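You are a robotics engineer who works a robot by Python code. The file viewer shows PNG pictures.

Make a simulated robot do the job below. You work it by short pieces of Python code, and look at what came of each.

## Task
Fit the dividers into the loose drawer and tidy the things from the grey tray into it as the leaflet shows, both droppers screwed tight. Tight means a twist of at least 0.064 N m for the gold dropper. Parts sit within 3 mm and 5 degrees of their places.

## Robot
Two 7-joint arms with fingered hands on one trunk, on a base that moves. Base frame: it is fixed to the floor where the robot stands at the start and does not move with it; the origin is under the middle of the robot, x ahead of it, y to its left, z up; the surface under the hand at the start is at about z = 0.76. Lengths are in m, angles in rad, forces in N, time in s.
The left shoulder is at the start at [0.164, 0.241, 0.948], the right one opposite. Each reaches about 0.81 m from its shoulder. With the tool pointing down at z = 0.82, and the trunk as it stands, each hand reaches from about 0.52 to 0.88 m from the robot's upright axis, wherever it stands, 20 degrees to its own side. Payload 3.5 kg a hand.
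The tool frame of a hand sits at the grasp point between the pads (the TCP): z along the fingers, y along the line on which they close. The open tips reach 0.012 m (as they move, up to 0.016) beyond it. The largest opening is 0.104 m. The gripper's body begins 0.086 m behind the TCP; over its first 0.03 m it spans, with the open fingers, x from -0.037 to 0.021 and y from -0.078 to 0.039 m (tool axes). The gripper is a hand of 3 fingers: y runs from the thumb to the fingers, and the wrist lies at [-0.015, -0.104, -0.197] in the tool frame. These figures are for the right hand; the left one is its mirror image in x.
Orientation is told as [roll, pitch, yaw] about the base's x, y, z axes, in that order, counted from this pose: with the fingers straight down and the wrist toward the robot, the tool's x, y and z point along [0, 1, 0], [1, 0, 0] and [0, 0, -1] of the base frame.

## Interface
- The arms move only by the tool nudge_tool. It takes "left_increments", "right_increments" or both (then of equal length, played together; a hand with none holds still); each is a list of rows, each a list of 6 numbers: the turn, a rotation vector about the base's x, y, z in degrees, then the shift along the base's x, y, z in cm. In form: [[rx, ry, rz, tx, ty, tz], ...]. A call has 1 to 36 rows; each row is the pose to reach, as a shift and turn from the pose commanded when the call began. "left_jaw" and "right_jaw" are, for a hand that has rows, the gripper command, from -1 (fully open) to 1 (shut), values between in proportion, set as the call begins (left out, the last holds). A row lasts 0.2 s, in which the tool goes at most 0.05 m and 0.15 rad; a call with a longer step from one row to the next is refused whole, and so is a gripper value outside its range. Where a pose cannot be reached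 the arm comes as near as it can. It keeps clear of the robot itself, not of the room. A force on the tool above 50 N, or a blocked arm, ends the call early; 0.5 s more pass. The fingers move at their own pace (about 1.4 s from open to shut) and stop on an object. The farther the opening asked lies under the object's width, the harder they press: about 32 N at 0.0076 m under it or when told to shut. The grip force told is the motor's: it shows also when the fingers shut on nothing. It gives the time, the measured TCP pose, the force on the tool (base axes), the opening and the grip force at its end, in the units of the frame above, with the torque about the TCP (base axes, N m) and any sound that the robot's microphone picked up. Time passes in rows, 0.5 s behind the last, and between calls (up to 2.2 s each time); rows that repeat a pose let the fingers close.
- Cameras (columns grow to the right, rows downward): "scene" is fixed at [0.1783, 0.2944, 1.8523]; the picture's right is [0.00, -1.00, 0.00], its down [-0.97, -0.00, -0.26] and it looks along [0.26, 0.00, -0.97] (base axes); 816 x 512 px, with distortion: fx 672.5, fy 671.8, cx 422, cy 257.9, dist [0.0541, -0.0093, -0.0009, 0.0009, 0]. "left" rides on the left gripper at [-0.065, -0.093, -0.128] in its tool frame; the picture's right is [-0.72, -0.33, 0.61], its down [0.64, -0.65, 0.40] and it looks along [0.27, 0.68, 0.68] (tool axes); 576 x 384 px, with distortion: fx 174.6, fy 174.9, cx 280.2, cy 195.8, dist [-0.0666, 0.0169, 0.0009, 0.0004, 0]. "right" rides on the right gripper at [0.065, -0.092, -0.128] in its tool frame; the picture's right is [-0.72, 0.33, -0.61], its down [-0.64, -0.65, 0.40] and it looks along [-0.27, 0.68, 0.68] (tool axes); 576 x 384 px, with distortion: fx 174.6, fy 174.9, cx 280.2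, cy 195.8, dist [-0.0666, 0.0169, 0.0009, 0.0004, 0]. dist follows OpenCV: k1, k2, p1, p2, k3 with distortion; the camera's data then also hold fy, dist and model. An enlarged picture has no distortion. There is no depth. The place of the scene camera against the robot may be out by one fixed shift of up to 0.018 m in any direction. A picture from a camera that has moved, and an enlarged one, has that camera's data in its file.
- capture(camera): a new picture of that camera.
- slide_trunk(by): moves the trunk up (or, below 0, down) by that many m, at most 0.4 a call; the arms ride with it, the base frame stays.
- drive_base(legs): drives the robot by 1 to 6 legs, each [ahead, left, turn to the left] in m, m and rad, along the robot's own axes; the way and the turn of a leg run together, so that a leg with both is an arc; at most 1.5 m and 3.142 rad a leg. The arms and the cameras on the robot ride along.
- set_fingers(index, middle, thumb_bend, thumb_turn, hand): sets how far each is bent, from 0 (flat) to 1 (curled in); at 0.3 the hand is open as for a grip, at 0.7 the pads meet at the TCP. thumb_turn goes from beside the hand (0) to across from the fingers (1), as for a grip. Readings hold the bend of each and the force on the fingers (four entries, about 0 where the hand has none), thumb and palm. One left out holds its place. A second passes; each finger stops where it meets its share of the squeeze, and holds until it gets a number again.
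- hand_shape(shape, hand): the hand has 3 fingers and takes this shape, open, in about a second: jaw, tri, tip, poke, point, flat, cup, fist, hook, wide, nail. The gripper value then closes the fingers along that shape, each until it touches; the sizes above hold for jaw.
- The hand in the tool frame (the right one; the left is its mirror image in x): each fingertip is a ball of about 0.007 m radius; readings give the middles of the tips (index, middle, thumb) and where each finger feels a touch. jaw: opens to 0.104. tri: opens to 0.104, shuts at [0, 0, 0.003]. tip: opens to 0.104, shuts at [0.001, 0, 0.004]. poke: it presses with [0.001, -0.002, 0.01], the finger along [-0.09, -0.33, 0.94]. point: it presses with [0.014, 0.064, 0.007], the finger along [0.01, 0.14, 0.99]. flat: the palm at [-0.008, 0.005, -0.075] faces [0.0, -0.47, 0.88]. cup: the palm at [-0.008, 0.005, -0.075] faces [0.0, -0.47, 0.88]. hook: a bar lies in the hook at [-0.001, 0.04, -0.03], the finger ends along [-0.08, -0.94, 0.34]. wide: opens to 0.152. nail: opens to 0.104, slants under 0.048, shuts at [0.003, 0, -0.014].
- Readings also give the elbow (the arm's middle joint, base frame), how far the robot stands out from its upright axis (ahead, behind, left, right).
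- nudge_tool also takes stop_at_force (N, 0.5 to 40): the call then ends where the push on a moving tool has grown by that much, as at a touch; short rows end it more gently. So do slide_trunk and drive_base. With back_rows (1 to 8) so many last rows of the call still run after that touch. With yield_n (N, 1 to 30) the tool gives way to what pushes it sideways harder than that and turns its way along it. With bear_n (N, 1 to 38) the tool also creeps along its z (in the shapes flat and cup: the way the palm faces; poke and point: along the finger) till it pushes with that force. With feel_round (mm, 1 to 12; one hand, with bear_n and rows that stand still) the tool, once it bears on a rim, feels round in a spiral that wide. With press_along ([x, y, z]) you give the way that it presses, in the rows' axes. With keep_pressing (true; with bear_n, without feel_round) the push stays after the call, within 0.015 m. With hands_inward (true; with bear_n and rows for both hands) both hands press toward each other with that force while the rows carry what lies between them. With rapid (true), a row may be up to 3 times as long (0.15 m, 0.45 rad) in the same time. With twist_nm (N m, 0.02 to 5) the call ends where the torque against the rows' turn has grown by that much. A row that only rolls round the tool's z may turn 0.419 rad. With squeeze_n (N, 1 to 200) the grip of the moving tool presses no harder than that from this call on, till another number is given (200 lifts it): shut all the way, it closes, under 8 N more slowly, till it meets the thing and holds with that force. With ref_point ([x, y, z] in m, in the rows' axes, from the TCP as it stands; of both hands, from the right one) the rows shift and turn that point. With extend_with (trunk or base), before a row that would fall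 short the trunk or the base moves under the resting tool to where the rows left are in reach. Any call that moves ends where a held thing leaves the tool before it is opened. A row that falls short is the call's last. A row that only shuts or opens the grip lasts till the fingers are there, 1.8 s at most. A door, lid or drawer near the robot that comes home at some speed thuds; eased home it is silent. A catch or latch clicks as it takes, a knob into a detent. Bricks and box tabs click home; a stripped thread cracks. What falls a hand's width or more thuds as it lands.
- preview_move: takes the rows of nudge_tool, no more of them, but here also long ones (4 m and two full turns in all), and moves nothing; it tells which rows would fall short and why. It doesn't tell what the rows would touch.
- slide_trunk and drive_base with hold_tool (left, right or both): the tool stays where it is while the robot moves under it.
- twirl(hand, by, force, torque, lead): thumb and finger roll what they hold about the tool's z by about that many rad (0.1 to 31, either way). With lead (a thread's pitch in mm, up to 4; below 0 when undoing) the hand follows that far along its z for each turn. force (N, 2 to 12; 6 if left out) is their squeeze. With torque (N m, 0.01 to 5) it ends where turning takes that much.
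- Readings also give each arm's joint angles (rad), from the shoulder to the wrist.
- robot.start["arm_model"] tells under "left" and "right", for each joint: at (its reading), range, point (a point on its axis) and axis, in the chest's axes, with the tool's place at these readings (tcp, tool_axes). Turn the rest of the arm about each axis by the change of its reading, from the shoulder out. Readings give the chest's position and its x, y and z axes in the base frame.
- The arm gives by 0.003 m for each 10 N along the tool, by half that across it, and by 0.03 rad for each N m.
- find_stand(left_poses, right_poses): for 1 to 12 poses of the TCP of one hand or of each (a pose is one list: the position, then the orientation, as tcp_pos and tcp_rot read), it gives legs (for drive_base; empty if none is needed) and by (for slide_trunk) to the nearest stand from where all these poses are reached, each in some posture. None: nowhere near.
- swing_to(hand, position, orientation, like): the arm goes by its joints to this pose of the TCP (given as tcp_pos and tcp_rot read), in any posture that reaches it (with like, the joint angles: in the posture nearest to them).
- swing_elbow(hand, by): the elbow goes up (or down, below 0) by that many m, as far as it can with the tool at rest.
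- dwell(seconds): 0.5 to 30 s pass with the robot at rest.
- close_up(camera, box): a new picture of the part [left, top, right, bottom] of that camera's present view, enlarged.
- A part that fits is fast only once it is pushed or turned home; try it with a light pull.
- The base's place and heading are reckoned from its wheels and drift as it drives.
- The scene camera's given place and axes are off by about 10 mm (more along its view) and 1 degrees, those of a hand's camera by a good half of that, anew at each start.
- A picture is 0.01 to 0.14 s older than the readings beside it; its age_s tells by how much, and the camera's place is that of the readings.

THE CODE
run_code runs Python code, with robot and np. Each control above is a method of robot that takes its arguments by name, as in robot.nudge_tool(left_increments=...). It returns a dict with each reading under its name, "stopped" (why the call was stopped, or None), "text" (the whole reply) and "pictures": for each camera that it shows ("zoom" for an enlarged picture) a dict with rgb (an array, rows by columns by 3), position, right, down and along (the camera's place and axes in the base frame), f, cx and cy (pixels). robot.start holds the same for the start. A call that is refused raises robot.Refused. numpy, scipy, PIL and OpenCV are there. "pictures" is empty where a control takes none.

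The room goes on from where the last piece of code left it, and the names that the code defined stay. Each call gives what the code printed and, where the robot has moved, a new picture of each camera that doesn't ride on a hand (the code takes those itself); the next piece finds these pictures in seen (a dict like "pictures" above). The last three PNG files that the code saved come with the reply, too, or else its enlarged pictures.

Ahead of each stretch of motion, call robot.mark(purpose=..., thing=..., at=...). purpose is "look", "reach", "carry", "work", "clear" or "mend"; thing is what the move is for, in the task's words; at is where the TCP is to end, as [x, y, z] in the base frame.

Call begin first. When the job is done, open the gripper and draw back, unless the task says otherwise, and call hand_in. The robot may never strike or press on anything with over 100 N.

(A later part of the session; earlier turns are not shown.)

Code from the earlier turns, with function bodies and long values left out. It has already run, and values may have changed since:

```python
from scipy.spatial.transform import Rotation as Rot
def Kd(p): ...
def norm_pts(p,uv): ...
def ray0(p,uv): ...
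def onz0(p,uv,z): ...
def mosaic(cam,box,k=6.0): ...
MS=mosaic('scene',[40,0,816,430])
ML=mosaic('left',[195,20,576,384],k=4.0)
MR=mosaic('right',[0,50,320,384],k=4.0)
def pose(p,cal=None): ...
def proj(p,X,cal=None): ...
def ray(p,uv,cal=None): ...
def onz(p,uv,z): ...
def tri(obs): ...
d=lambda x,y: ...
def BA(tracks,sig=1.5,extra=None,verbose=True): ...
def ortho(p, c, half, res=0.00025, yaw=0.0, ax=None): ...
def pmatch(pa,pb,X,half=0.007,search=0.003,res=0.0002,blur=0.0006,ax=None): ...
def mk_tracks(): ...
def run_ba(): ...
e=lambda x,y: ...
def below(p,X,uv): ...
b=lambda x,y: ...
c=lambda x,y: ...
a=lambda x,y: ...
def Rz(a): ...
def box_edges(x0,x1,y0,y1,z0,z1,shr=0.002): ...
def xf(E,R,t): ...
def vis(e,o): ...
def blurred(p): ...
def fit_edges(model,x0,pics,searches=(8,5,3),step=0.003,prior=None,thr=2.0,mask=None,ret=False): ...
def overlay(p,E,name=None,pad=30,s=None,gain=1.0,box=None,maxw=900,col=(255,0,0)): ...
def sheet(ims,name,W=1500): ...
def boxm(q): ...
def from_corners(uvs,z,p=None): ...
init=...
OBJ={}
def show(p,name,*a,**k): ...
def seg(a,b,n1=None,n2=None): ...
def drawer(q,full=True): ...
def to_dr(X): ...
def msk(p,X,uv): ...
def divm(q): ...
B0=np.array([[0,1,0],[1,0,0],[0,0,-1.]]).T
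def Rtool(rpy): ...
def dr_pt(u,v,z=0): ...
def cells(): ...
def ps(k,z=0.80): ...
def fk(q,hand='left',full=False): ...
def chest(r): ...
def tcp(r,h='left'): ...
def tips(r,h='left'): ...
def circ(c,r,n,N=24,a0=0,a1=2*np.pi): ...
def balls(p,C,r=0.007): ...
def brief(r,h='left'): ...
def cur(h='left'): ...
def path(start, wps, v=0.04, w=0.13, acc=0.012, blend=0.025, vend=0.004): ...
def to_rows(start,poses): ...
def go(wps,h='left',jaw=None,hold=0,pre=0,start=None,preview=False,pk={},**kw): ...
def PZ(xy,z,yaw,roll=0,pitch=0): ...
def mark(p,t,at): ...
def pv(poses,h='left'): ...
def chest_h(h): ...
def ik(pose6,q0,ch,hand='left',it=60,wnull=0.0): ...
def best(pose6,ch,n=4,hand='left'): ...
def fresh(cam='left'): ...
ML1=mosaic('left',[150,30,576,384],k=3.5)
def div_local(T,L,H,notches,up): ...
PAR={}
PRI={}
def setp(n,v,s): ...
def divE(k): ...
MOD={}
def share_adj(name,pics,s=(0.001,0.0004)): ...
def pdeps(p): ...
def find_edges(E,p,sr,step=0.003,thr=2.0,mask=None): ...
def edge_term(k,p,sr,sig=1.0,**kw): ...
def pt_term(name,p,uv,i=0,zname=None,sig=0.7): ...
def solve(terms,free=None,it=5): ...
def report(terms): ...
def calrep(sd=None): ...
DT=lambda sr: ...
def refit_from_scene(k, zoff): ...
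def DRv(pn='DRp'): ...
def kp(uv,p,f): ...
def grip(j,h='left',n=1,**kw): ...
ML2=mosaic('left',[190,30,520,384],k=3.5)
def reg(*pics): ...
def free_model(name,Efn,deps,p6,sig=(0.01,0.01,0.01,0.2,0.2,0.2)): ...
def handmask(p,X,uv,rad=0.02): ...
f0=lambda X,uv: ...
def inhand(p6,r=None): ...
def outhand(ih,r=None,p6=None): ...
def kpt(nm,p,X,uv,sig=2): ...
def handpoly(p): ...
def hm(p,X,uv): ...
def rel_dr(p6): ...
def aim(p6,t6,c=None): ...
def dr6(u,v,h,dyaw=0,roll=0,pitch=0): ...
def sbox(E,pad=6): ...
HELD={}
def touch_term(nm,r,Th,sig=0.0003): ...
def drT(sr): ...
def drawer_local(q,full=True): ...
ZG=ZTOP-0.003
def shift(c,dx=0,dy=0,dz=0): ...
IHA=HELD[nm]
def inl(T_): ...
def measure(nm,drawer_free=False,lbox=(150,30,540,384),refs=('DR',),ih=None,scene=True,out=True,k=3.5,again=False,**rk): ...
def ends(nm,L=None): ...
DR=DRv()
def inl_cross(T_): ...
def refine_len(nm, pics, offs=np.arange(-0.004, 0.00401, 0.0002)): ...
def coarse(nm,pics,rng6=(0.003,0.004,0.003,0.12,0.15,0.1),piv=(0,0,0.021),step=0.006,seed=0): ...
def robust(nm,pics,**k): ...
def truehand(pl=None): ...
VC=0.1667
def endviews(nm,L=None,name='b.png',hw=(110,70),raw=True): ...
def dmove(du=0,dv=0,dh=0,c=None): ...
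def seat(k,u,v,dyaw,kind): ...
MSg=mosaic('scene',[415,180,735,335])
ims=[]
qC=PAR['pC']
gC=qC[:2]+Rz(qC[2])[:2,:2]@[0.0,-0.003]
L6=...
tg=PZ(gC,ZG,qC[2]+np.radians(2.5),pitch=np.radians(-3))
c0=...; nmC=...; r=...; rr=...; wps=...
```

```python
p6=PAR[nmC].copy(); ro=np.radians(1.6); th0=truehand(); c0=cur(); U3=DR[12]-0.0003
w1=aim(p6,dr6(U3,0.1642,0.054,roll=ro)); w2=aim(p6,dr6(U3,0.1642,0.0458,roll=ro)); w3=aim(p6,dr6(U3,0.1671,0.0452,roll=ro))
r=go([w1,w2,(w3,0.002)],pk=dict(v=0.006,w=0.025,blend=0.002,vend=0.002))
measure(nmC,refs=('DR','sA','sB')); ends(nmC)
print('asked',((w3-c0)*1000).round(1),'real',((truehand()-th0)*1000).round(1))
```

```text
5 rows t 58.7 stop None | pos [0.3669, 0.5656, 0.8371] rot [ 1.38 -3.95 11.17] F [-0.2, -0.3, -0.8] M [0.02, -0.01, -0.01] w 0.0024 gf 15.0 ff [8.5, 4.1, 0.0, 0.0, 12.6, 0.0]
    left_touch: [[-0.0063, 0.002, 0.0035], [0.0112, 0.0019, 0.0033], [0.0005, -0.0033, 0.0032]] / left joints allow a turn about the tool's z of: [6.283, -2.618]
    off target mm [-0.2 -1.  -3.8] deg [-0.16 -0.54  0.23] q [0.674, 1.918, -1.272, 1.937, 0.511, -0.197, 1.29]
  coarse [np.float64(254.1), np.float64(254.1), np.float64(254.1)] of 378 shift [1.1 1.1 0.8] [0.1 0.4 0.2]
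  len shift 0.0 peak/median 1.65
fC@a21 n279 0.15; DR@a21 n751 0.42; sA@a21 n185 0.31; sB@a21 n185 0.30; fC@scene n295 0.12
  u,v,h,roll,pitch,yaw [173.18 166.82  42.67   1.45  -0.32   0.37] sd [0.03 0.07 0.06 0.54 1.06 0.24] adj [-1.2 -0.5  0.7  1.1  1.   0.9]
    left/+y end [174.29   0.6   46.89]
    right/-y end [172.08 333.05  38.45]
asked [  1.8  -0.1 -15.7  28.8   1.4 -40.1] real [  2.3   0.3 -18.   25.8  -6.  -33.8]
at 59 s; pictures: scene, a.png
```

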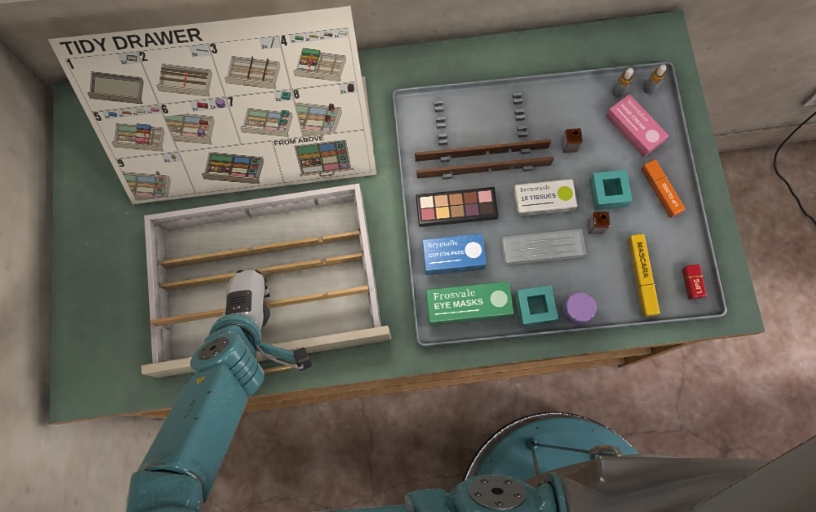

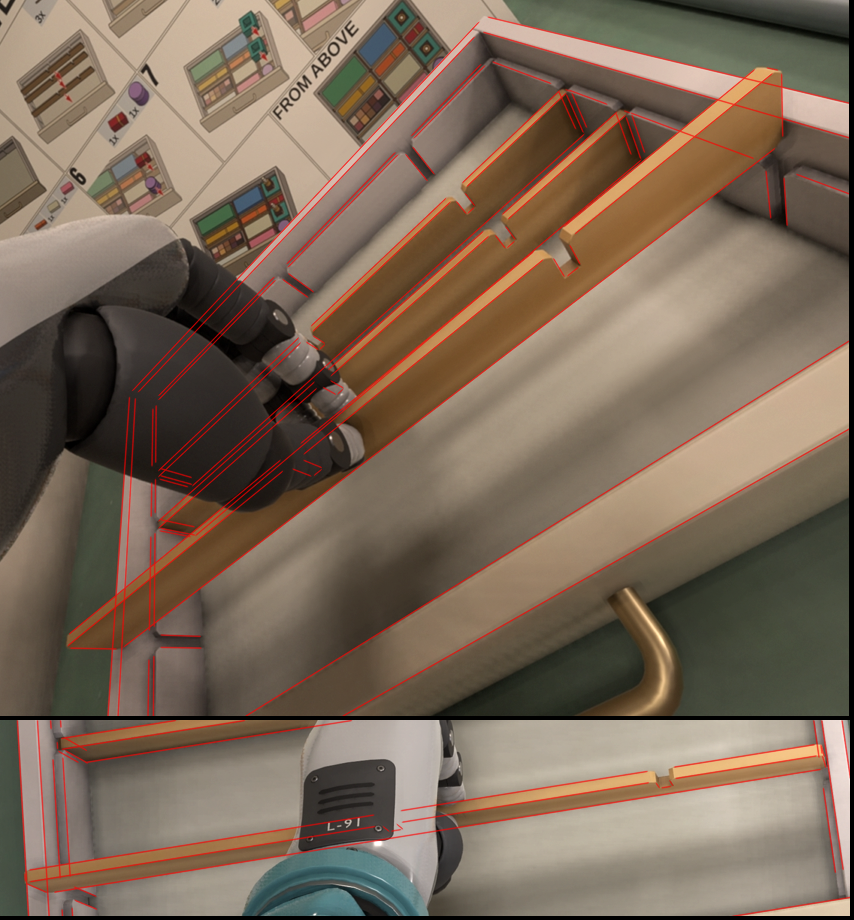

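```python
p6=PAR[nmC].copy(); th0=truehand(); c0=cur()
w3=aim(p6,dr6(U3,0.1670,0.0355,roll=np.radians(0.4)))
r=go([w3],pk=dict(v=0.003,w=0.015,vend=0.002))
measure(nmC,refs=('DR','sA','sB')); ends(nmC)
print('asked',((w3-c0)*1000).round(1),'real',((truehand()-th0)*1000).round(1))
```

```text
3 rows t 59.6 stop None | pos [0.3678, 0.5663, 0.8311] rot [ 0.4  -3.38 10.43] F [-0.4, -0.4, -0.7] M [0.0, -0.02, -0.01] w 0.0024 gf 14.9 ff [8.4, 4.1, 0.1, 0.0, 12.7, 0.0]
    left_touch: [[-0.0063, 0.002, 0.004], [0.0111, 0.002, 0.003], [-0.0001, -0.0028, 0.0025]] / left joints allow a turn about the tool's z of: [6.283, -2.618]
    off target mm [1.7 0.6 1.1] deg [ 0.08  0.24 -0.44] q [0.635, 1.902, -1.255, 1.904, 0.531, -0.154, 1.272]
  coarse [np.float64(252.3), np.float64(252.3), np.float64(252.3)] of 377 shift [-1.  -0.8 -0.4] [0.2 0.1 0.1]
  len shift -0.2 peak/median 2.21
fC@a22 n284 0.15; DR@a22 n807 0.43; sA@a22 n182 0.31; sB@a22 n204 0.25; fC@scene n293 0.13
  u,v,h,roll,pitch,yaw [173.44 167.2   36.35   0.58   0.18  -0.36] sd [0.03 0.06 0.06 0.52 1.07 0.23] adj [ 0.8 -0.1  0.4 -0.2 -0.3  1.4]
    left/+y end [172.37   0.93  38.04]
    right/-y end [174.5  333.46  34.67]
asked [ -0.8   0.1  -7.1 -18.4   5.8  -5.3] real [ -0.1  -0.   -6.2 -17.1   9.3 -12. ]
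at 60 s; pictures: scene, a.png
```

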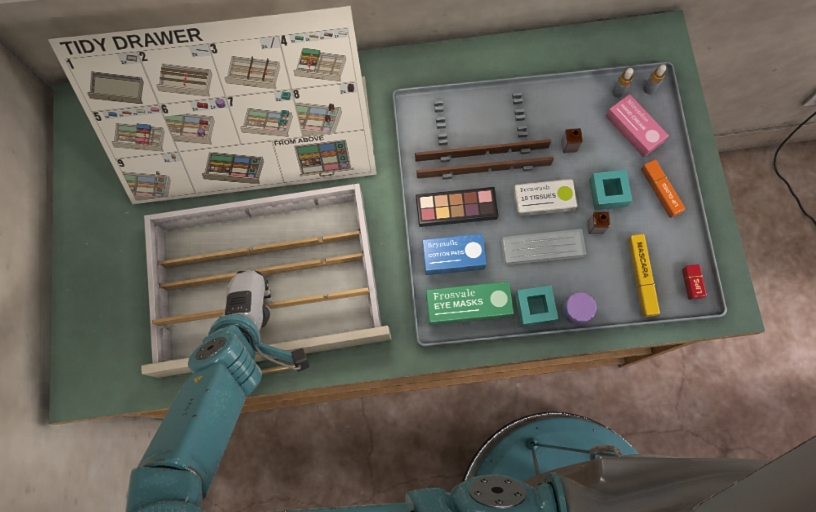

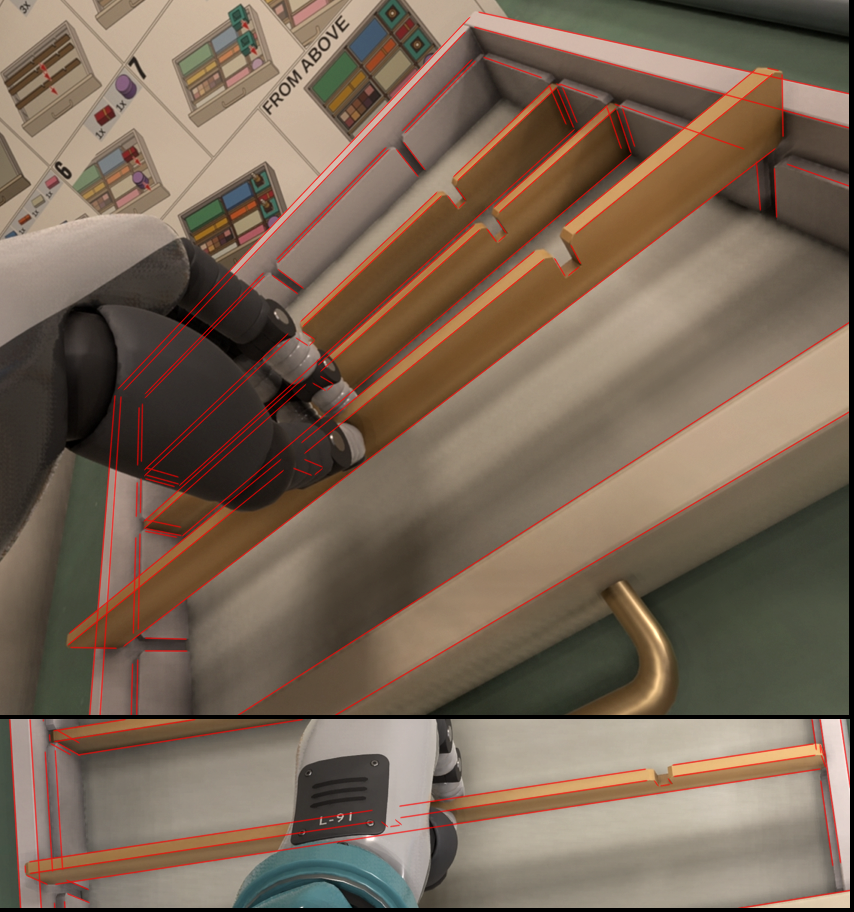

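```python
th0=truehand(); c0=cur()
w3=dmove(0.0005,-0.0002,-0.0145)
r=go([w3],pk=dict(v=0.004,vend=0.002),stop_at_force=5)
measure(nmC,refs=('DR','sA','sB')); ends(nmC)
print('asked',((w3-c0)*1000).round(1),'real',((truehand()-th0)*1000).round(1))
e_=rel_dr(PAR[nmC])
if abs(e_[3]-0.5)<1.0 and abs(e_[0]-174)<1.5:
    r=go([dmove(0,0,-e_[2]/1000+0.002)],pk=dict(v=0.005,vend=0.002),stop_at_force=4)
    measure(nmC,refs=('DR','sA','sB')); ends(nmC)
```

```text
4 rows t 60.9 stop None | pos [0.3671, 0.5654, 0.8157] rot [ 0.4  -3.38 10.43] F [-0.1, 0.2, -0.8] M [-0.06, 0.0, 0.0] w 0.0024 gf 15.6 ff [8.7, 4.0, 0.0, 0.0, 12.7, 0.1]
    left_touch: [[-0.0058, 0.002, 0.0039], [0.0104, 0.0019, 0.0027], [0.0001, -0.003, 0.0035]] / left joints allow a turn about the tool's z of: [1.222, -2.618]
    off target mm [-0.2 -1.  -0.9] deg [0. 0. 0.] q [0.712, 1.862, -1.339, 1.881, 0.473, -0.164, 1.295]
  coarse [np.float64(245.0), np.float64(243.8), np.float64(243.8)] of 378 shift [-0.1  0.9  0.2] [-0.2 -0.1  0.4]
  len shift -0.2 peak/median 1.9
fC@a23 n277 0.11; DR@a23 n806 0.48; sA@a23 n177 0.62; sB@a23 n201 0.27; fC@scene n291 0.12
  u,v,h,roll,pitch,yaw [174.46 167.18  21.11   0.22   0.07  -0.12] sd [0.03 0.07 0.06 0.52 1.08 0.24] adj [ 0.4 -0.3  0.8 -1.1 -0.5  1.5]
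    left/+y end [174.13   0.9   21.74]
    right/-y end [174.8  333.46  20.48]
asked [ -0.5   0.1 -14.5   0.    0.    0. ] real [ -0.8   0.  -15.5   0.1  -0.4  -0.4]
4 rows t 62.1 stop None | pos [0.3656, 0.5665, 0.7985] rot [ 0.4  -3.38 10.43] F [0.6, -0.4, -0.5] M [-0.03, 0.0, 0.01] w 0.0024 gf 14.8 ff [9.0, 4.2, 0.0, 0.1, 12.5, 0.0]
    left_touch: [[-0.0066, 0.0016, 0.0042], [0.011, 0.0017, 0.0024], [-0.0008, -0.0027, 0.0026]] / left joints allow a turn about the tool's z of: [6.283, -2.618]
    off target mm [-1.5  1.1  1.9] deg [0. 0. 0.] q [0.812, 1.815, -1.449, 1.85, 0.391, -0.171, 1.34]
  coarse [np.float64(219.6), np.float64(219.6), np.float64(219.2)] of 379 shift [ 1.3 -0.4 -1.5] [0.2 1.7 0.2]
  len shift 0.0 peak/median 1.58
fC@a24 n274 0.16; DR@a24 n750 0.52; sA@a24 n175 0.50; sB@a24 n201 0.30; fC@scene n291 0.17
  u,v,h,roll,pitch,yaw [174.59 166.53   3.13   0.26   0.01  -0.06] sd [0.03 0.06 0.05 0.51 1.11 0.24] adj [-1.3 -1.2  1.3 -0.4 -0.4  1. ]
    left/+y end [174.41   0.25   3.89]
    right/-y end [174.78 332.81   2.37]
at 62 s; pictures: scene, a.png
```

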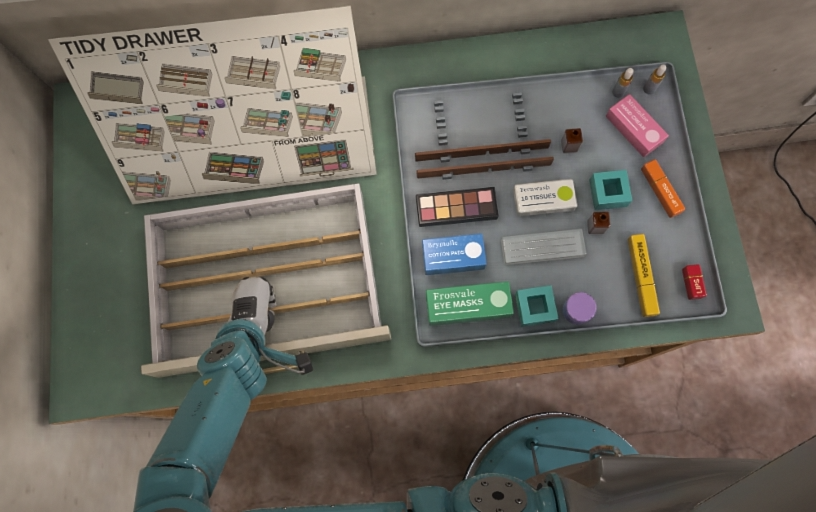

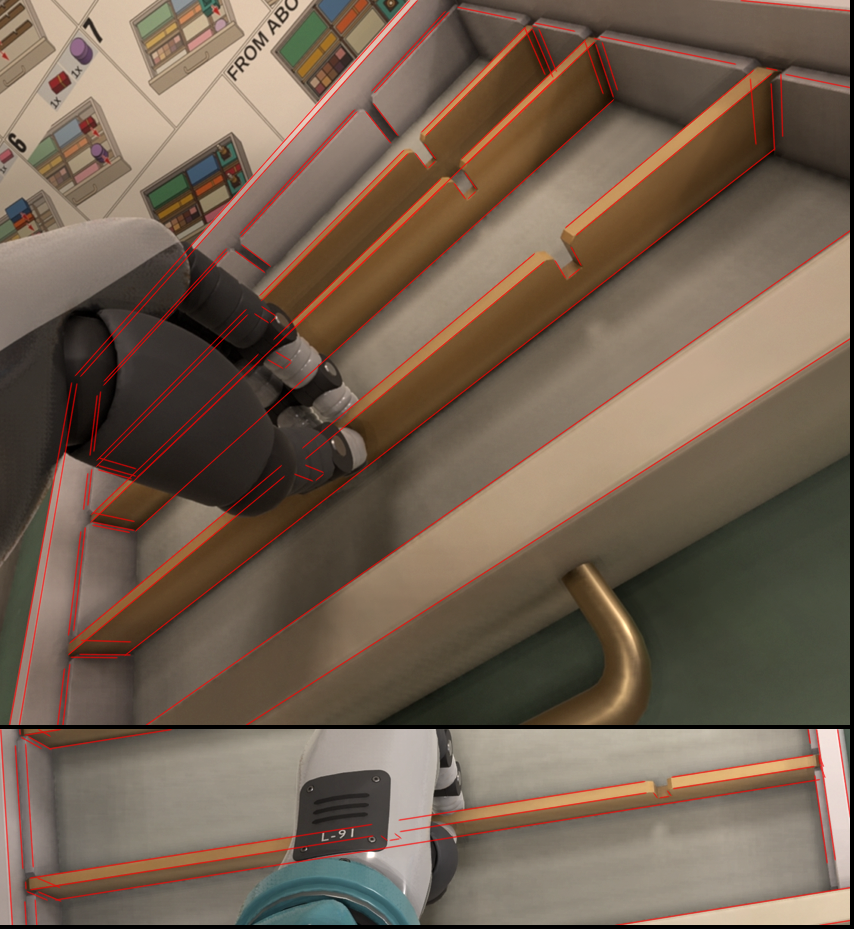

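```python
seat('C',0.1745,0.1666,0,'C')
solve([edge_term(k,p,2.5) for k in ('S1','S2') for p in (MS,ML1,ML2)],free=['pS1','pS2'])
def gS(k): q=PAR['p'+k]; return PZ(q[:2]+Rz(q[2])[:2,:2]@[0.001,0.013],ZG,q[2]+np.radians(1.0),pitch=np.radians(-2))
c0=cur(); mark('clear','long divider',shift(c0,dz=0.06))
grip(0.70)
g=gS('S1'); mark('reach','short divider',g)
wps=[(shift(c0,dz=0.015),0.015),np.r_[c0[:2],0.86,c0[3:]],PZ([0.54,0.31],0.865,g[5]),np.r_[g[:2],0.85,g[3:]],shift(g,dz=0.02)]
r=go(wps,pk=dict(blend=0.04))
L6=reg(mosaic('left',[190,30,540,384],k=3.5))
for sr in (5,3): T_=[edge_term(k,L6,sr,mask=hm) for k in ('S1','S2','bot1')]; solve(T_,free=[L6['adjn']])
report(T_); print(PAR[L6['adjn']]*1000,truehand(L6),g)
def check_drawer(keys,name='a.png',free=True):
    p=mosaic('scene',[135,180,395,385]); old=PAR['DRp'].copy(); PRI['DRp']=(old.copy(),np.array([.01,.01,.05,.00001]))
    for sr in (5,3,2.5): T_=[edge_term(k,p,sr,thr=1.5) for k in ['DR']+list(keys)]; solve(T_,free=['DRp']+[k for k in keys if k[0]=='s'])
    report(T_); print('drawer moved',((PAR['DRp']-old)*1000).round(2),{k:(PAR[k]*1000).round(1).tolist() for k in keys if k[0]=='s'})
    global DR; DR=DRv()
    if name: overlay(p,sum([MOD[k][1]() for k in ['DR']+list(keys)],[]),name,s=0.9,gain=1.2)
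    return p
MSd=check_drawer(['sA','sB','sC'])
```

```text
t 63.4 stop None | pos [0.3652, 0.5667, 0.7986] rot [ 0.4  -3.38 10.43] F [-0.4, 0.1, 0.6] M [0.04, 0.03, 0.0] w 0.0162 gf 0.1 ff [0.1, 0.0, 0.0, 0.1, 0.0, 0.0]
    left_mean force: [0.33, -0.03, 0.1] / right_mean force: [-0.05, 0.02, 0.08] / left joints allow a turn about the tool's z of: [6.283, -2.618]
    tips [[-0.0057, 0.0147, 0.0043], [0.0108, 0.0138, 0.0044], [-0.0003, -0.015, 0.0018]]
17 rows t 67.2 stop None | pos [0.6524, 0.2339, 0.8131] rot [ 0.   -1.83  7.85] F [0.1, 1.0, -1.1] M [0.0, -0.03, 0.01] w 0.0172 gf 0.1 ff [0.1, 0.1, 0.0, 0.0, 0.1, 0.0]
    left joints allow a turn about the tool's z of: [1.396, -1.396]
    off target mm [-0.2 -1.3  0.6] deg [0.   0.17 0.15] q [1.002, 0.504, -0.826, 1.382, 0.429, -1.21, 0.764]
S1@a25 n210 0.26; S2@a25 n236 0.14; bot1@a25 n65 1.26
[ 1.3313  0.2878 -0.9849  0.1738 -0.0745 -0.1267] [ 0.653   0.2358  0.8139 -0.0001 -0.032   0.1361] [ 0.6526  0.2352  0.7925  0.     -0.0349  0.1344]
DR@scene n1089 0.33; sA@scene n348 0.14; sB@scene n342 0.23; sC@scene n326 0.16
drawer moved [ 0.19 -0.08 -1.12 -0.  ] {'sA': [68.9, 166.5], 'sB': [107.2, 166.6], 'sC': [174.6, 167.3]}
at 67 s; pictures: scene, a.png
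```

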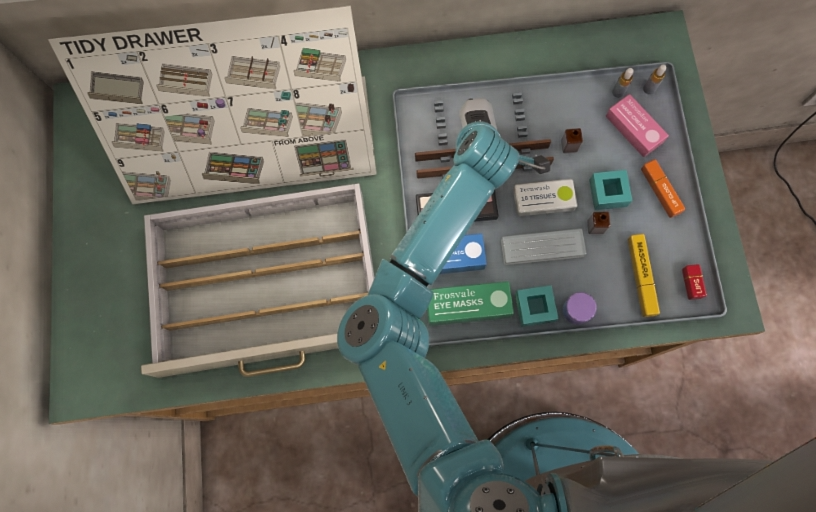

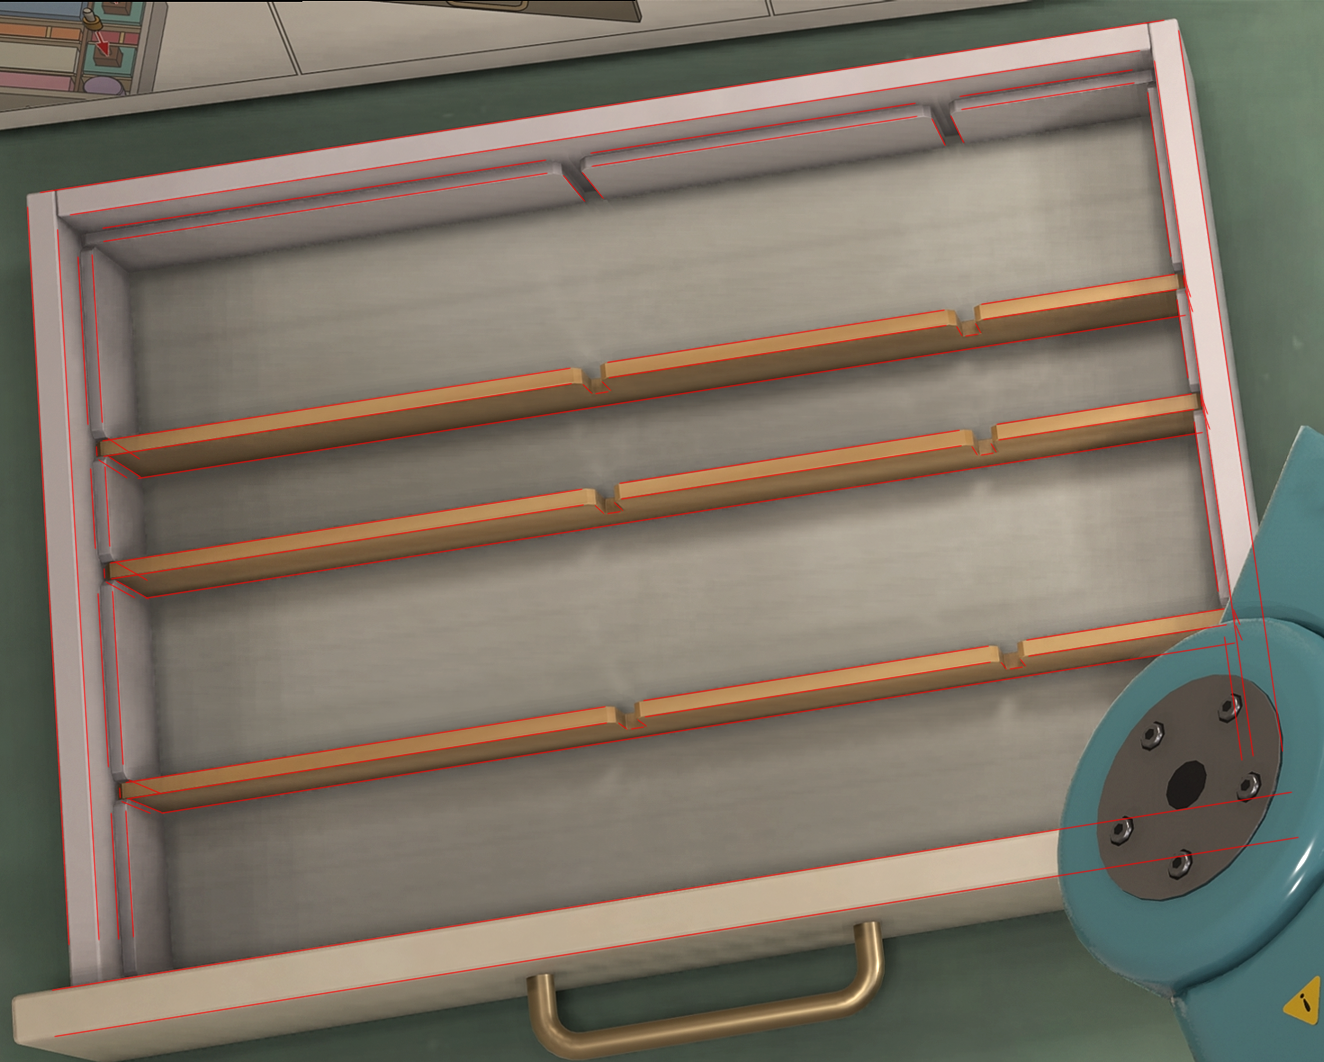

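```python
def pick_short(k,vslot,L6):
    g=gS(k)
    r=go([g],start=truehand(L6),pk=dict(v=0.01),stop_at_force=5)
    if r['stopped'] is not None: return
    r=grip(1.0,n=2,squeeze_n=15)
    Rh=Rtool(g[3:]); q=PAR['p'+k]
    nm=free_model(k,lambda:divE(k),['dd'],np.r_[q[:2],PAR['zt'][0],0,0,q[2]]); HELD[nm]=inhand(PAR[nm])
    c0=cur(); h6=aim(PAR[nm],dr6(0.1145,vslot,0.070,dyaw=np.pi/2))
    mark('carry','short divider',aim(PAR[nm],dr6(0.1174,vslot,0,dyaw=np.pi/2)))
    wps=[(shift(c0,dz=0.02),0.012),np.r_[c0[:2],0.87,c0[3:]],PZ([0.50,0.35],0.885,np.radians(50)),np.r_[h6[0]+0.005,h6[1]-0.02,0.88,h6[3:5],h6[5]-0.05],h6]
    rr=go(wps,preview=True,pk=dict(blend=0.035))
    if 'every row' in rr['text']:
        r=go(wps,pk=dict(blend=0.035))
        measure(nm,refs=('DR','sA','sB','sC')); ends(nm,PAR['dd'][3])
    return nm
nm1=pick_short('S1',0.1510,L6)
```

```text
3 rows t 68.5 stop None | pos [0.6528, 0.2349, 0.7891] rot [ 0.   -1.83  7.85] F [-0.7, -0.2, -0.3] M [-0.01, -0.03, -0.01] w 0.0172 gf 0.0 ff [0.0, 0.0, 0.1, 0.1, 0.0, 0.0]
    left joints allow a turn about the tool's z of: [1.396, -1.222]
    off target mm [ 0.2 -0.3 -3.4] deg [0.   0.17 0.15] q [0.972, 0.489, -0.833, 1.33, 0.403, -1.147, 0.766]
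t 70.1 stop None | pos [0.6529, 0.235, 0.7894] rot [ 0.   -1.83  7.85] F [-0.8, -0.1, -1.2] M [0.03, 0.0, -0.02] w 0.0 gf 15.4 ff [9.2, 6.0, 0.1, 0.1, 14.8, 0.0]
    left_mean force: [0.27, 0.02, 0.15] / left_touch: [[-0.0066, 0.0005, 0.0036], [0.0108, 0.0016, 0.0037], [-0.0002, -0.0034, 0.0033]] / right_mean force: [-0.04, 0.09, -0.09] / left joints allow a turn about the tool's z of: [1.396, -1.222]
    tips [[-0.0071, 0.0063, 0.0034], [0.0109, 0.0065, 0.0034], [-0.001, -0.0088, 0.0029]]
19 rows: every row is in reach

19 rows t 74.3 stop None | pos [0.4089, 0.5927, 0.8643] rot [  0.    -2.06 101.13] F [-0.9, -0.1, -0.1] M [0.0, -0.01, 0.01] w 0.0 gf 15.2 ff [10.1, 5.4, 0.0, 0.0, 15.5, 0.0]
    left_touch: [[-0.0065, 0.0011, 0.0041], [0.0105, 0.0017, 0.0042], [0.0004, -0.0035, 0.0035]] / left joints allow a turn about the tool's z of: [3.142, -1.571]
    off target mm [-0.1 -1.5  1.5] deg [ 0.   -0.23 -0.08] q [0.422, 1.173, -0.236, 1.716, 0.539, -1.901, 1.848]
  coarse [np.float64(156.7), np.float64(156.6), np.float64(156.6)] of 318 shift [-0.5 -0.2  0. ] [-2.1  1.2  1.2]
  len shift 0.0 peak/median 1.8
fS1@a26 n182 0.21; DR@a26 n536 0.64; sA@a26 n158 0.26; sB@a26 n220 0.26; sC@a26 n137 0.19; fS1@scene n149 0.28
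  u,v,h,roll,pitch,yaw [113.83 153.42  71.31  -2.06   1.17  91.14] sd [0.06 0.05 0.1  1.08 1.7  0.55] adj [ 0.   1.   0.4  0.1 -0.9  0.4]
    left/+y end [230.22 155.83  67.13]
    right/-y end [ -2.57 151.02  75.49]
at 74 s; pictures: scene, a.png
```

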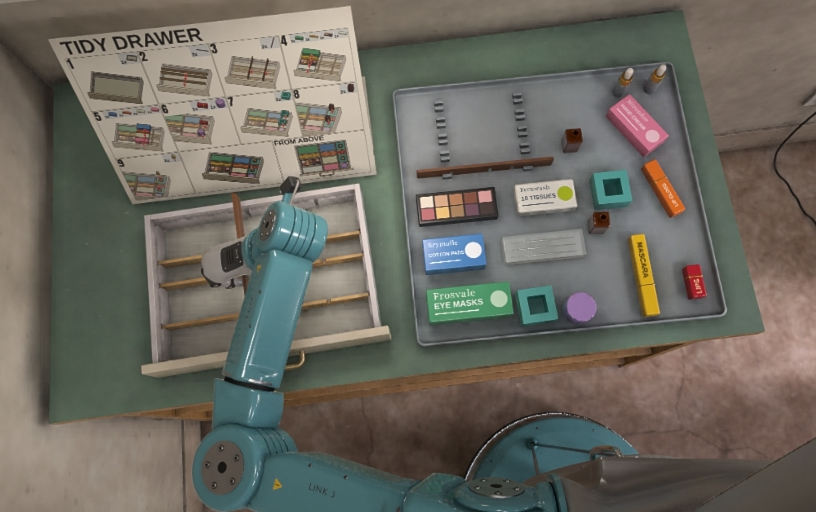

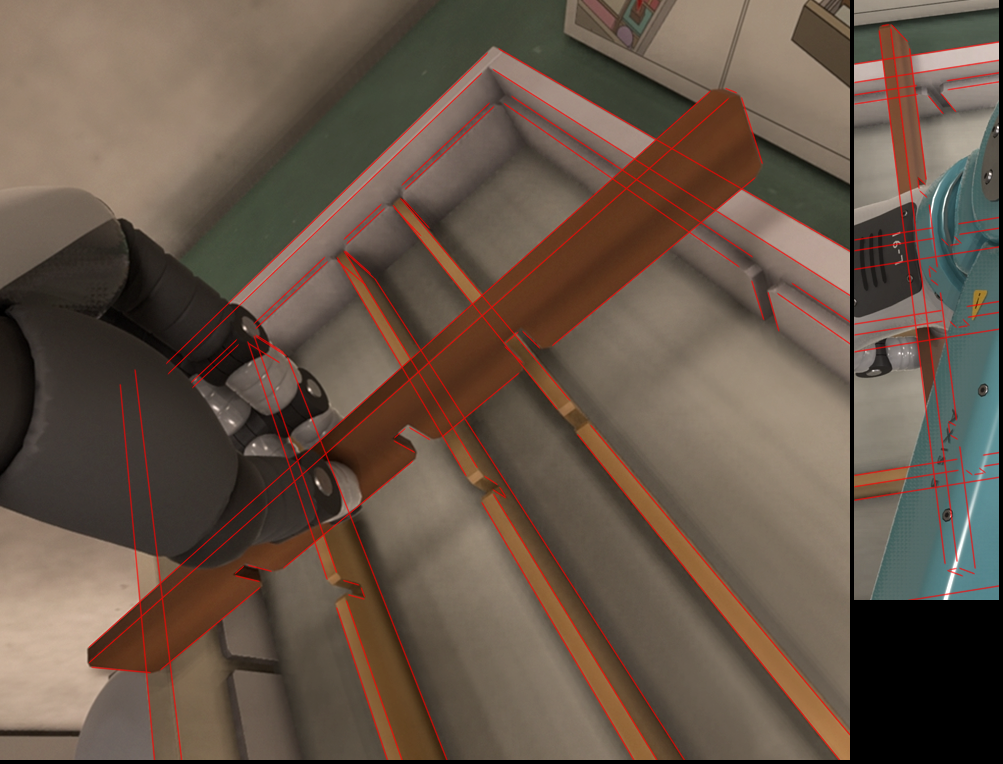

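```python
def dip_short(nm,vs):
    p6=PAR[nm].copy(); th0=truehand(); c0=cur(); ro=np.radians(-0.5); Y=np.pi/2
    w1=aim(p6,dr6(0.1140,vs,0.061,dyaw=Y,roll=ro)); w2=aim(p6,dr6(0.1145,vs,0.0525,dyaw=Y,roll=ro)); w3=aim(p6,dr6(0.1174,vs,0.0515,dyaw=Y,roll=ro))
    r=go([w1,w2,(w3,0.002)],pk=dict(v=0.006,w=0.025,blend=0.002,vend=0.002))
    measure(nm,refs=('DR','sA','sB','sC')); ends(nm,PAR['dd'][3])
    print('asked',((w3-c0)*1000).round(1),'real',((truehand()-th0)*1000).round(1))
dip_short(nm1,0.1510)
```

```text
5 rows t 75.6 stop None | pos [0.4063, 0.5945, 0.843] rot [  1.6   -3.38 100.1 ] F [-0.3, -0.2, 0.4] M [0.01, -0.01, 0.0] w 0.0 gf 15.2 ff [10.2, 5.4, 0.1, 0.1, 15.6, 0.0]
    left_touch: [[-0.0066, 0.0017, 0.0033], [0.0114, 0.0009, 0.0038], [-0.0003, -0.0039, 0.004]] / left joints allow a turn about the tool's z of: [2.967, -1.745]
    off target mm [ 0.7  0.1 -1.9] deg [ 0.04 -0.15  0.2 ] q [0.421, 1.175, -0.298, 1.689, 0.525, -1.861, 1.855]
  coarse [np.float64(152.1), np.float64(152.1), np.float64(152.0)] of 333 shift [1.6 0.6 2.4] [ 0.3 -0.3  0.1]
  len shift -0.2 peak/median 1.78
fS1@a27 n171 0.20; DR@a27 n508 0.71; sA@a27 n151 0.25; sB@a27 n222 0.26; sC@a27 n127 0.24; fS1@scene n143 0.31
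  u,v,h,roll,pitch,yaw [117.22 149.44  51.73  -0.35  -0.14  90.3 ] sd [0.08 0.05 0.11 1.1  1.71 0.56] adj [-0.4  0.1 -0.1 -0.5 -0.7  0.7]
    left/+y end [233.71 150.05  51.02]
    right/-y end [  0.72 148.83  52.43]
asked [ -3.3   1.7 -19.4  27.2 -20.4 -21.5] real [ -3.9   3.2 -19.3  27.6 -23.3 -18.5]
at 76 s; pictures: scene, a.png
```

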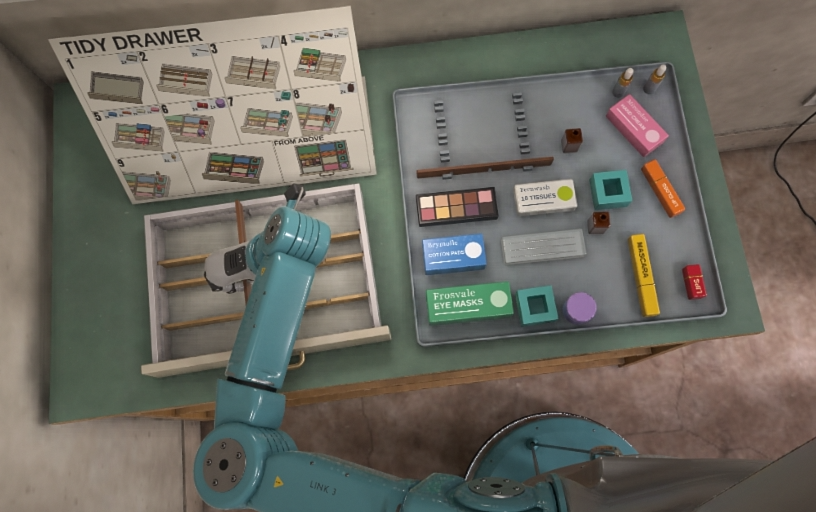

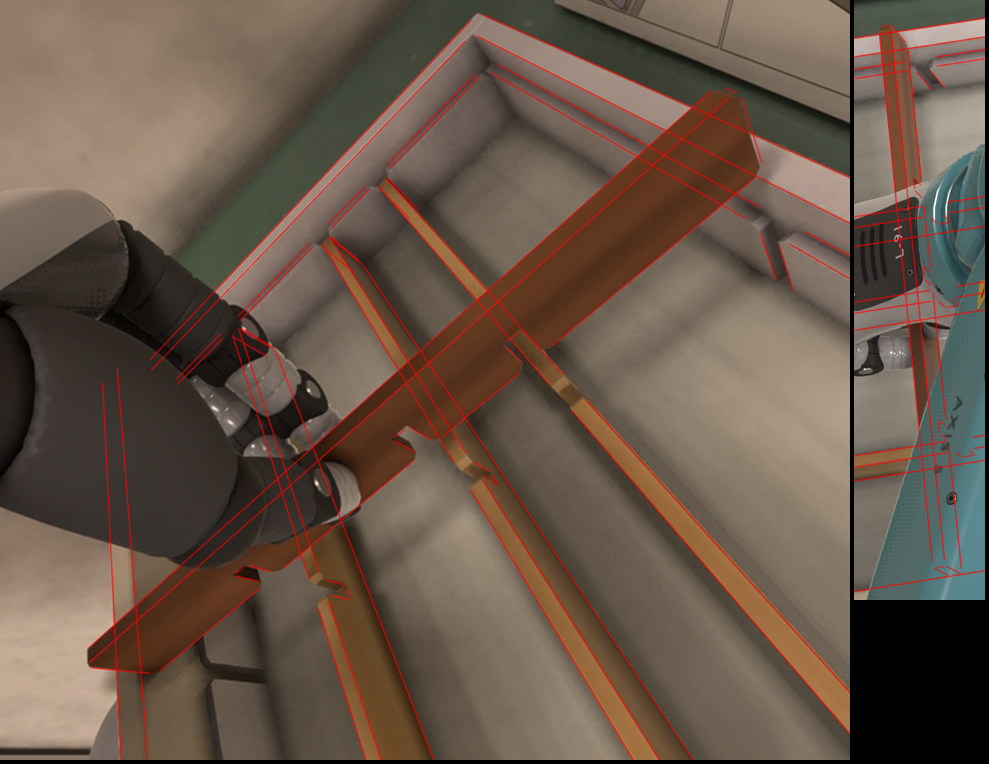

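```python
def step(nm,du,dv,dh,L=None,sf=5,v=0.004,**mk):
    th0=truehand(); c0=cur(); w3=dmove(du,dv,dh)
    r=go([w3],pk=dict(v=v,vend=0.002),stop_at_force=sf)
    measure(nm,refs=REFS,**mk)
    if L: ends(nm,L)
    print('asked',((w3-c0)*1000).round(1),'real',((truehand()-th0)*1000).round(1)); return r
REFS=('DR','sA','sB','sC'); LS=PAR['dd'][3]
r=step(nm1,0.0001,0.0013,-0.0175,LS)
```

```text
5 rows t 77.0 stop None | pos [0.4045, 0.5944, 0.8271] rot [  1.6   -3.38 100.1 ] F [-0.3, 0.4, -0.1] M [0.02, -0.01, 0.01] w 0.0 gf 15.2 ff [10.2, 5.4, 0.0, 0.0, 15.6, 0.1]
    left_touch: [[-0.0062, 0.0016, 0.0042], [0.0111, 0.0015, 0.004], [0.0003, -0.0033, 0.0027]] / left joints allow a turn about the tool's z of: [2.967, -1.745]
    off target mm [-1.9  1.2  1.6] deg [0. 0. 0.] q [0.41, 1.147, -0.314, 1.665, 0.499, -1.834, 1.868]
  coarse [np.float64(129.3), np.float64(127.5), np.float64(126.9)] of 319 shift [-0.9 -1.2 -2.3] [-0.5 -0.7 -0.4]
  len shift 0.0 peak/median 1.57
fS1@a28 n175 0.19; DR@a28 n520 0.75; sA@a28 n152 0.32; sB@a28 n230 0.29; sC@a28 n114 0.33; fS1@scene n139 0.26
  u,v,h,roll,pitch,yaw [117.73 150.96  34.32  -0.26   0.01  90.34] sd [0.06 0.05 0.09 1.06 1.73 0.56] adj [-0.1 -0.4  0.2  0.6 -0.7  0.2]
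    left/+y end [234.22 151.65  33.79]
    right/-y end [  1.24 150.27  34.86]
asked [  0.1  -1.3 -17.5   0.    0.    0. ] real [  0.3  -1.7 -17.    0.9  -0.1  -0. ]
at 77 s; pictures: scene, a.png
```

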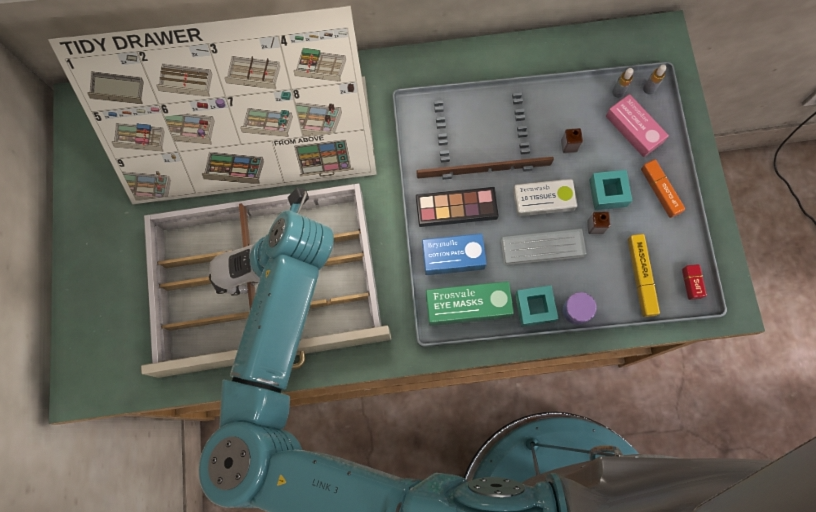

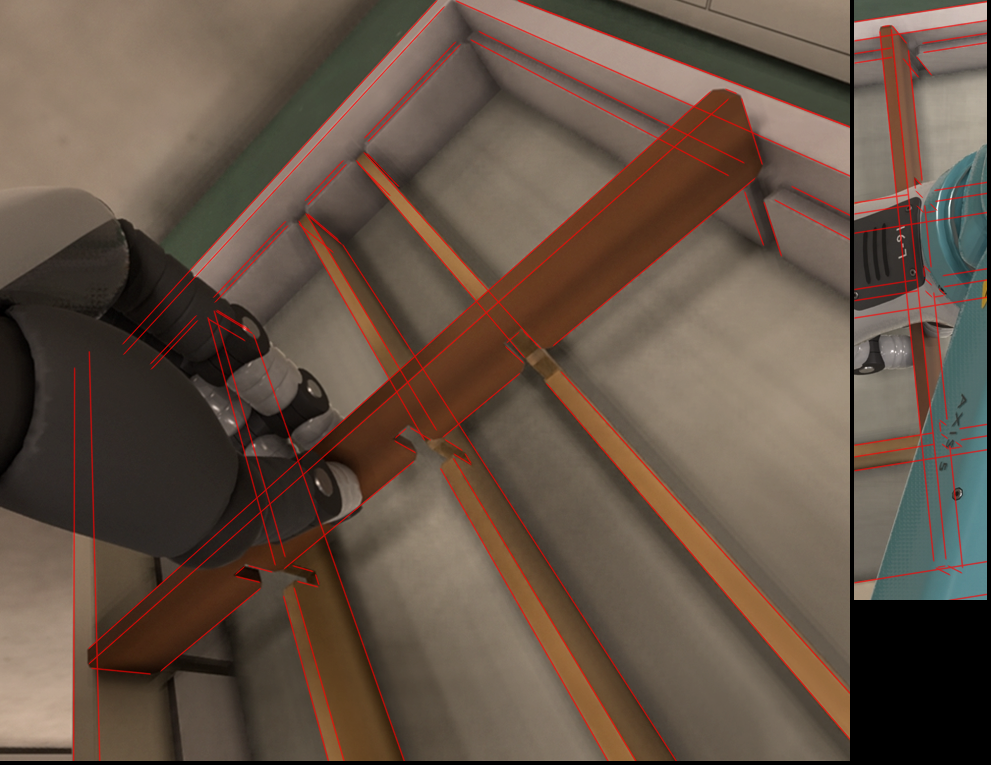

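```python
r=step(nm1,-0.0003,0.0,-0.0155,LS)
e_=rel_dr(PAR[nm1])
if abs(e_[3])<1.0 and r['stopped'] is None:
    r=step(nm1,(117.5-e_[0])/1000,(151.0-e_[1])/1000,-e_[2]/1000+0.002,LS,sf=4)
```

```text
4 rows t 78.1 stop None | pos [0.4059, 0.5947, 0.812] rot [  1.6   -3.38 100.1 ] F [0.6, -0.6, -0.1] M [-0.01, -0.02, -0.04] w 0.0 gf 15.1 ff [10.0, 5.4, 0.0, 0.0, 15.7, 0.0]
    left_touch: [[-0.0063, 0.0005, 0.0041], [0.0116, 0.0012, 0.0043], [0.0003, -0.0041, 0.003]] / left joints allow a turn about the tool's z of: [2.793, -1.571]
    off target mm [1.1 0.2 0.4] deg [0. 0. 0.] q [0.4, 1.124, -0.328, 1.639, 0.476, -1.803, 1.873]
  coarse [np.float64(130.2), np.float64(129.2), np.float64(126.6)] of 325 shift [ 0.7  1.  -0. ] [-1.1 -0.3 -0.7]
  len shift 0.2 peak/median 1.3
fS1@a29 n172 0.23; DR@a29 n524 0.82; sA@a29 n158 0.35; sB@a29 n237 0.29; sC@a29 n105 0.32; fS1@scene n149 0.35
  u,v,h,roll,pitch,yaw [116.92 150.84  20.23  -0.89   0.02  89.9 ] sd [0.07 0.05 0.09 1.11 1.76 0.59] adj [-2.3 -1.8 -1.2 -0.7 -0.1  1. ]
    left/+y end [233.41 150.63  18.42]
    right/-y end [  0.44 151.05  22.04]
asked [  0.3   0.1 -15.5   0.    0.    0. ] real [ -0.1   0.7 -14.8  -1.5   1.2   0.3]
5 rows t 79.5 stop None | pos [0.4058, 0.5947, 0.793] rot [  1.6   -3.38 100.1 ] F [-1.0, -1.3, -0.1] M [-0.03, -0.02, -0.01] w 0.0 gf 14.8 ff [10.1, 5.4, 0.0, 0.1, 15.5, 0.0]
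    left_touch: [[-0.0061, 0.0008, 0.0034], [0.0106, 0.0018, 0.0032], [-0.0006, -0.0043, 0.0031]] / left joints allow a turn about the tool's z of: [2.618, -1.571]
    off target mm [ 0.4  0.3 -0.8] deg [0. 0. 0.] q [0.396, 1.093, -0.347, 1.6, 0.445, -1.768, 1.88]
  coarse [np.float64(131.4), np.float64(131.4), np.float64(130.8)] of 323 shift [ 0.   0.9 -0.6] [0.2 0.  0.1]
  len shift 0.0 peak/median 1.13
fS1@a30 n157 0.24; DR@a30 n506 0.65; sA@a30 n167 1.09; sB@a30 n247 0.28; sC@a30 n28 1.83; fS1@scene n154 0.39
  u,v,h,roll,pitch,yaw [118.48 150.79   0.49  -0.78   0.28  89.94] sd [0.09 0.06 0.13 1.05 1.73 0.58] adj [ 1.9 -3.  -2.1 -1.  -0.9  1. ]
    left/+y end [234.97 150.67  -1.09]
    right/-y end [  2.   150.91   2.07]
asked [ -0.5  -0.3 -18.2   0.    0.    0. ] real [  0.6  -0.5 -18.8  -2.9  -3.6  -0.6]
at 80 s; pictures: scene, a.png
```

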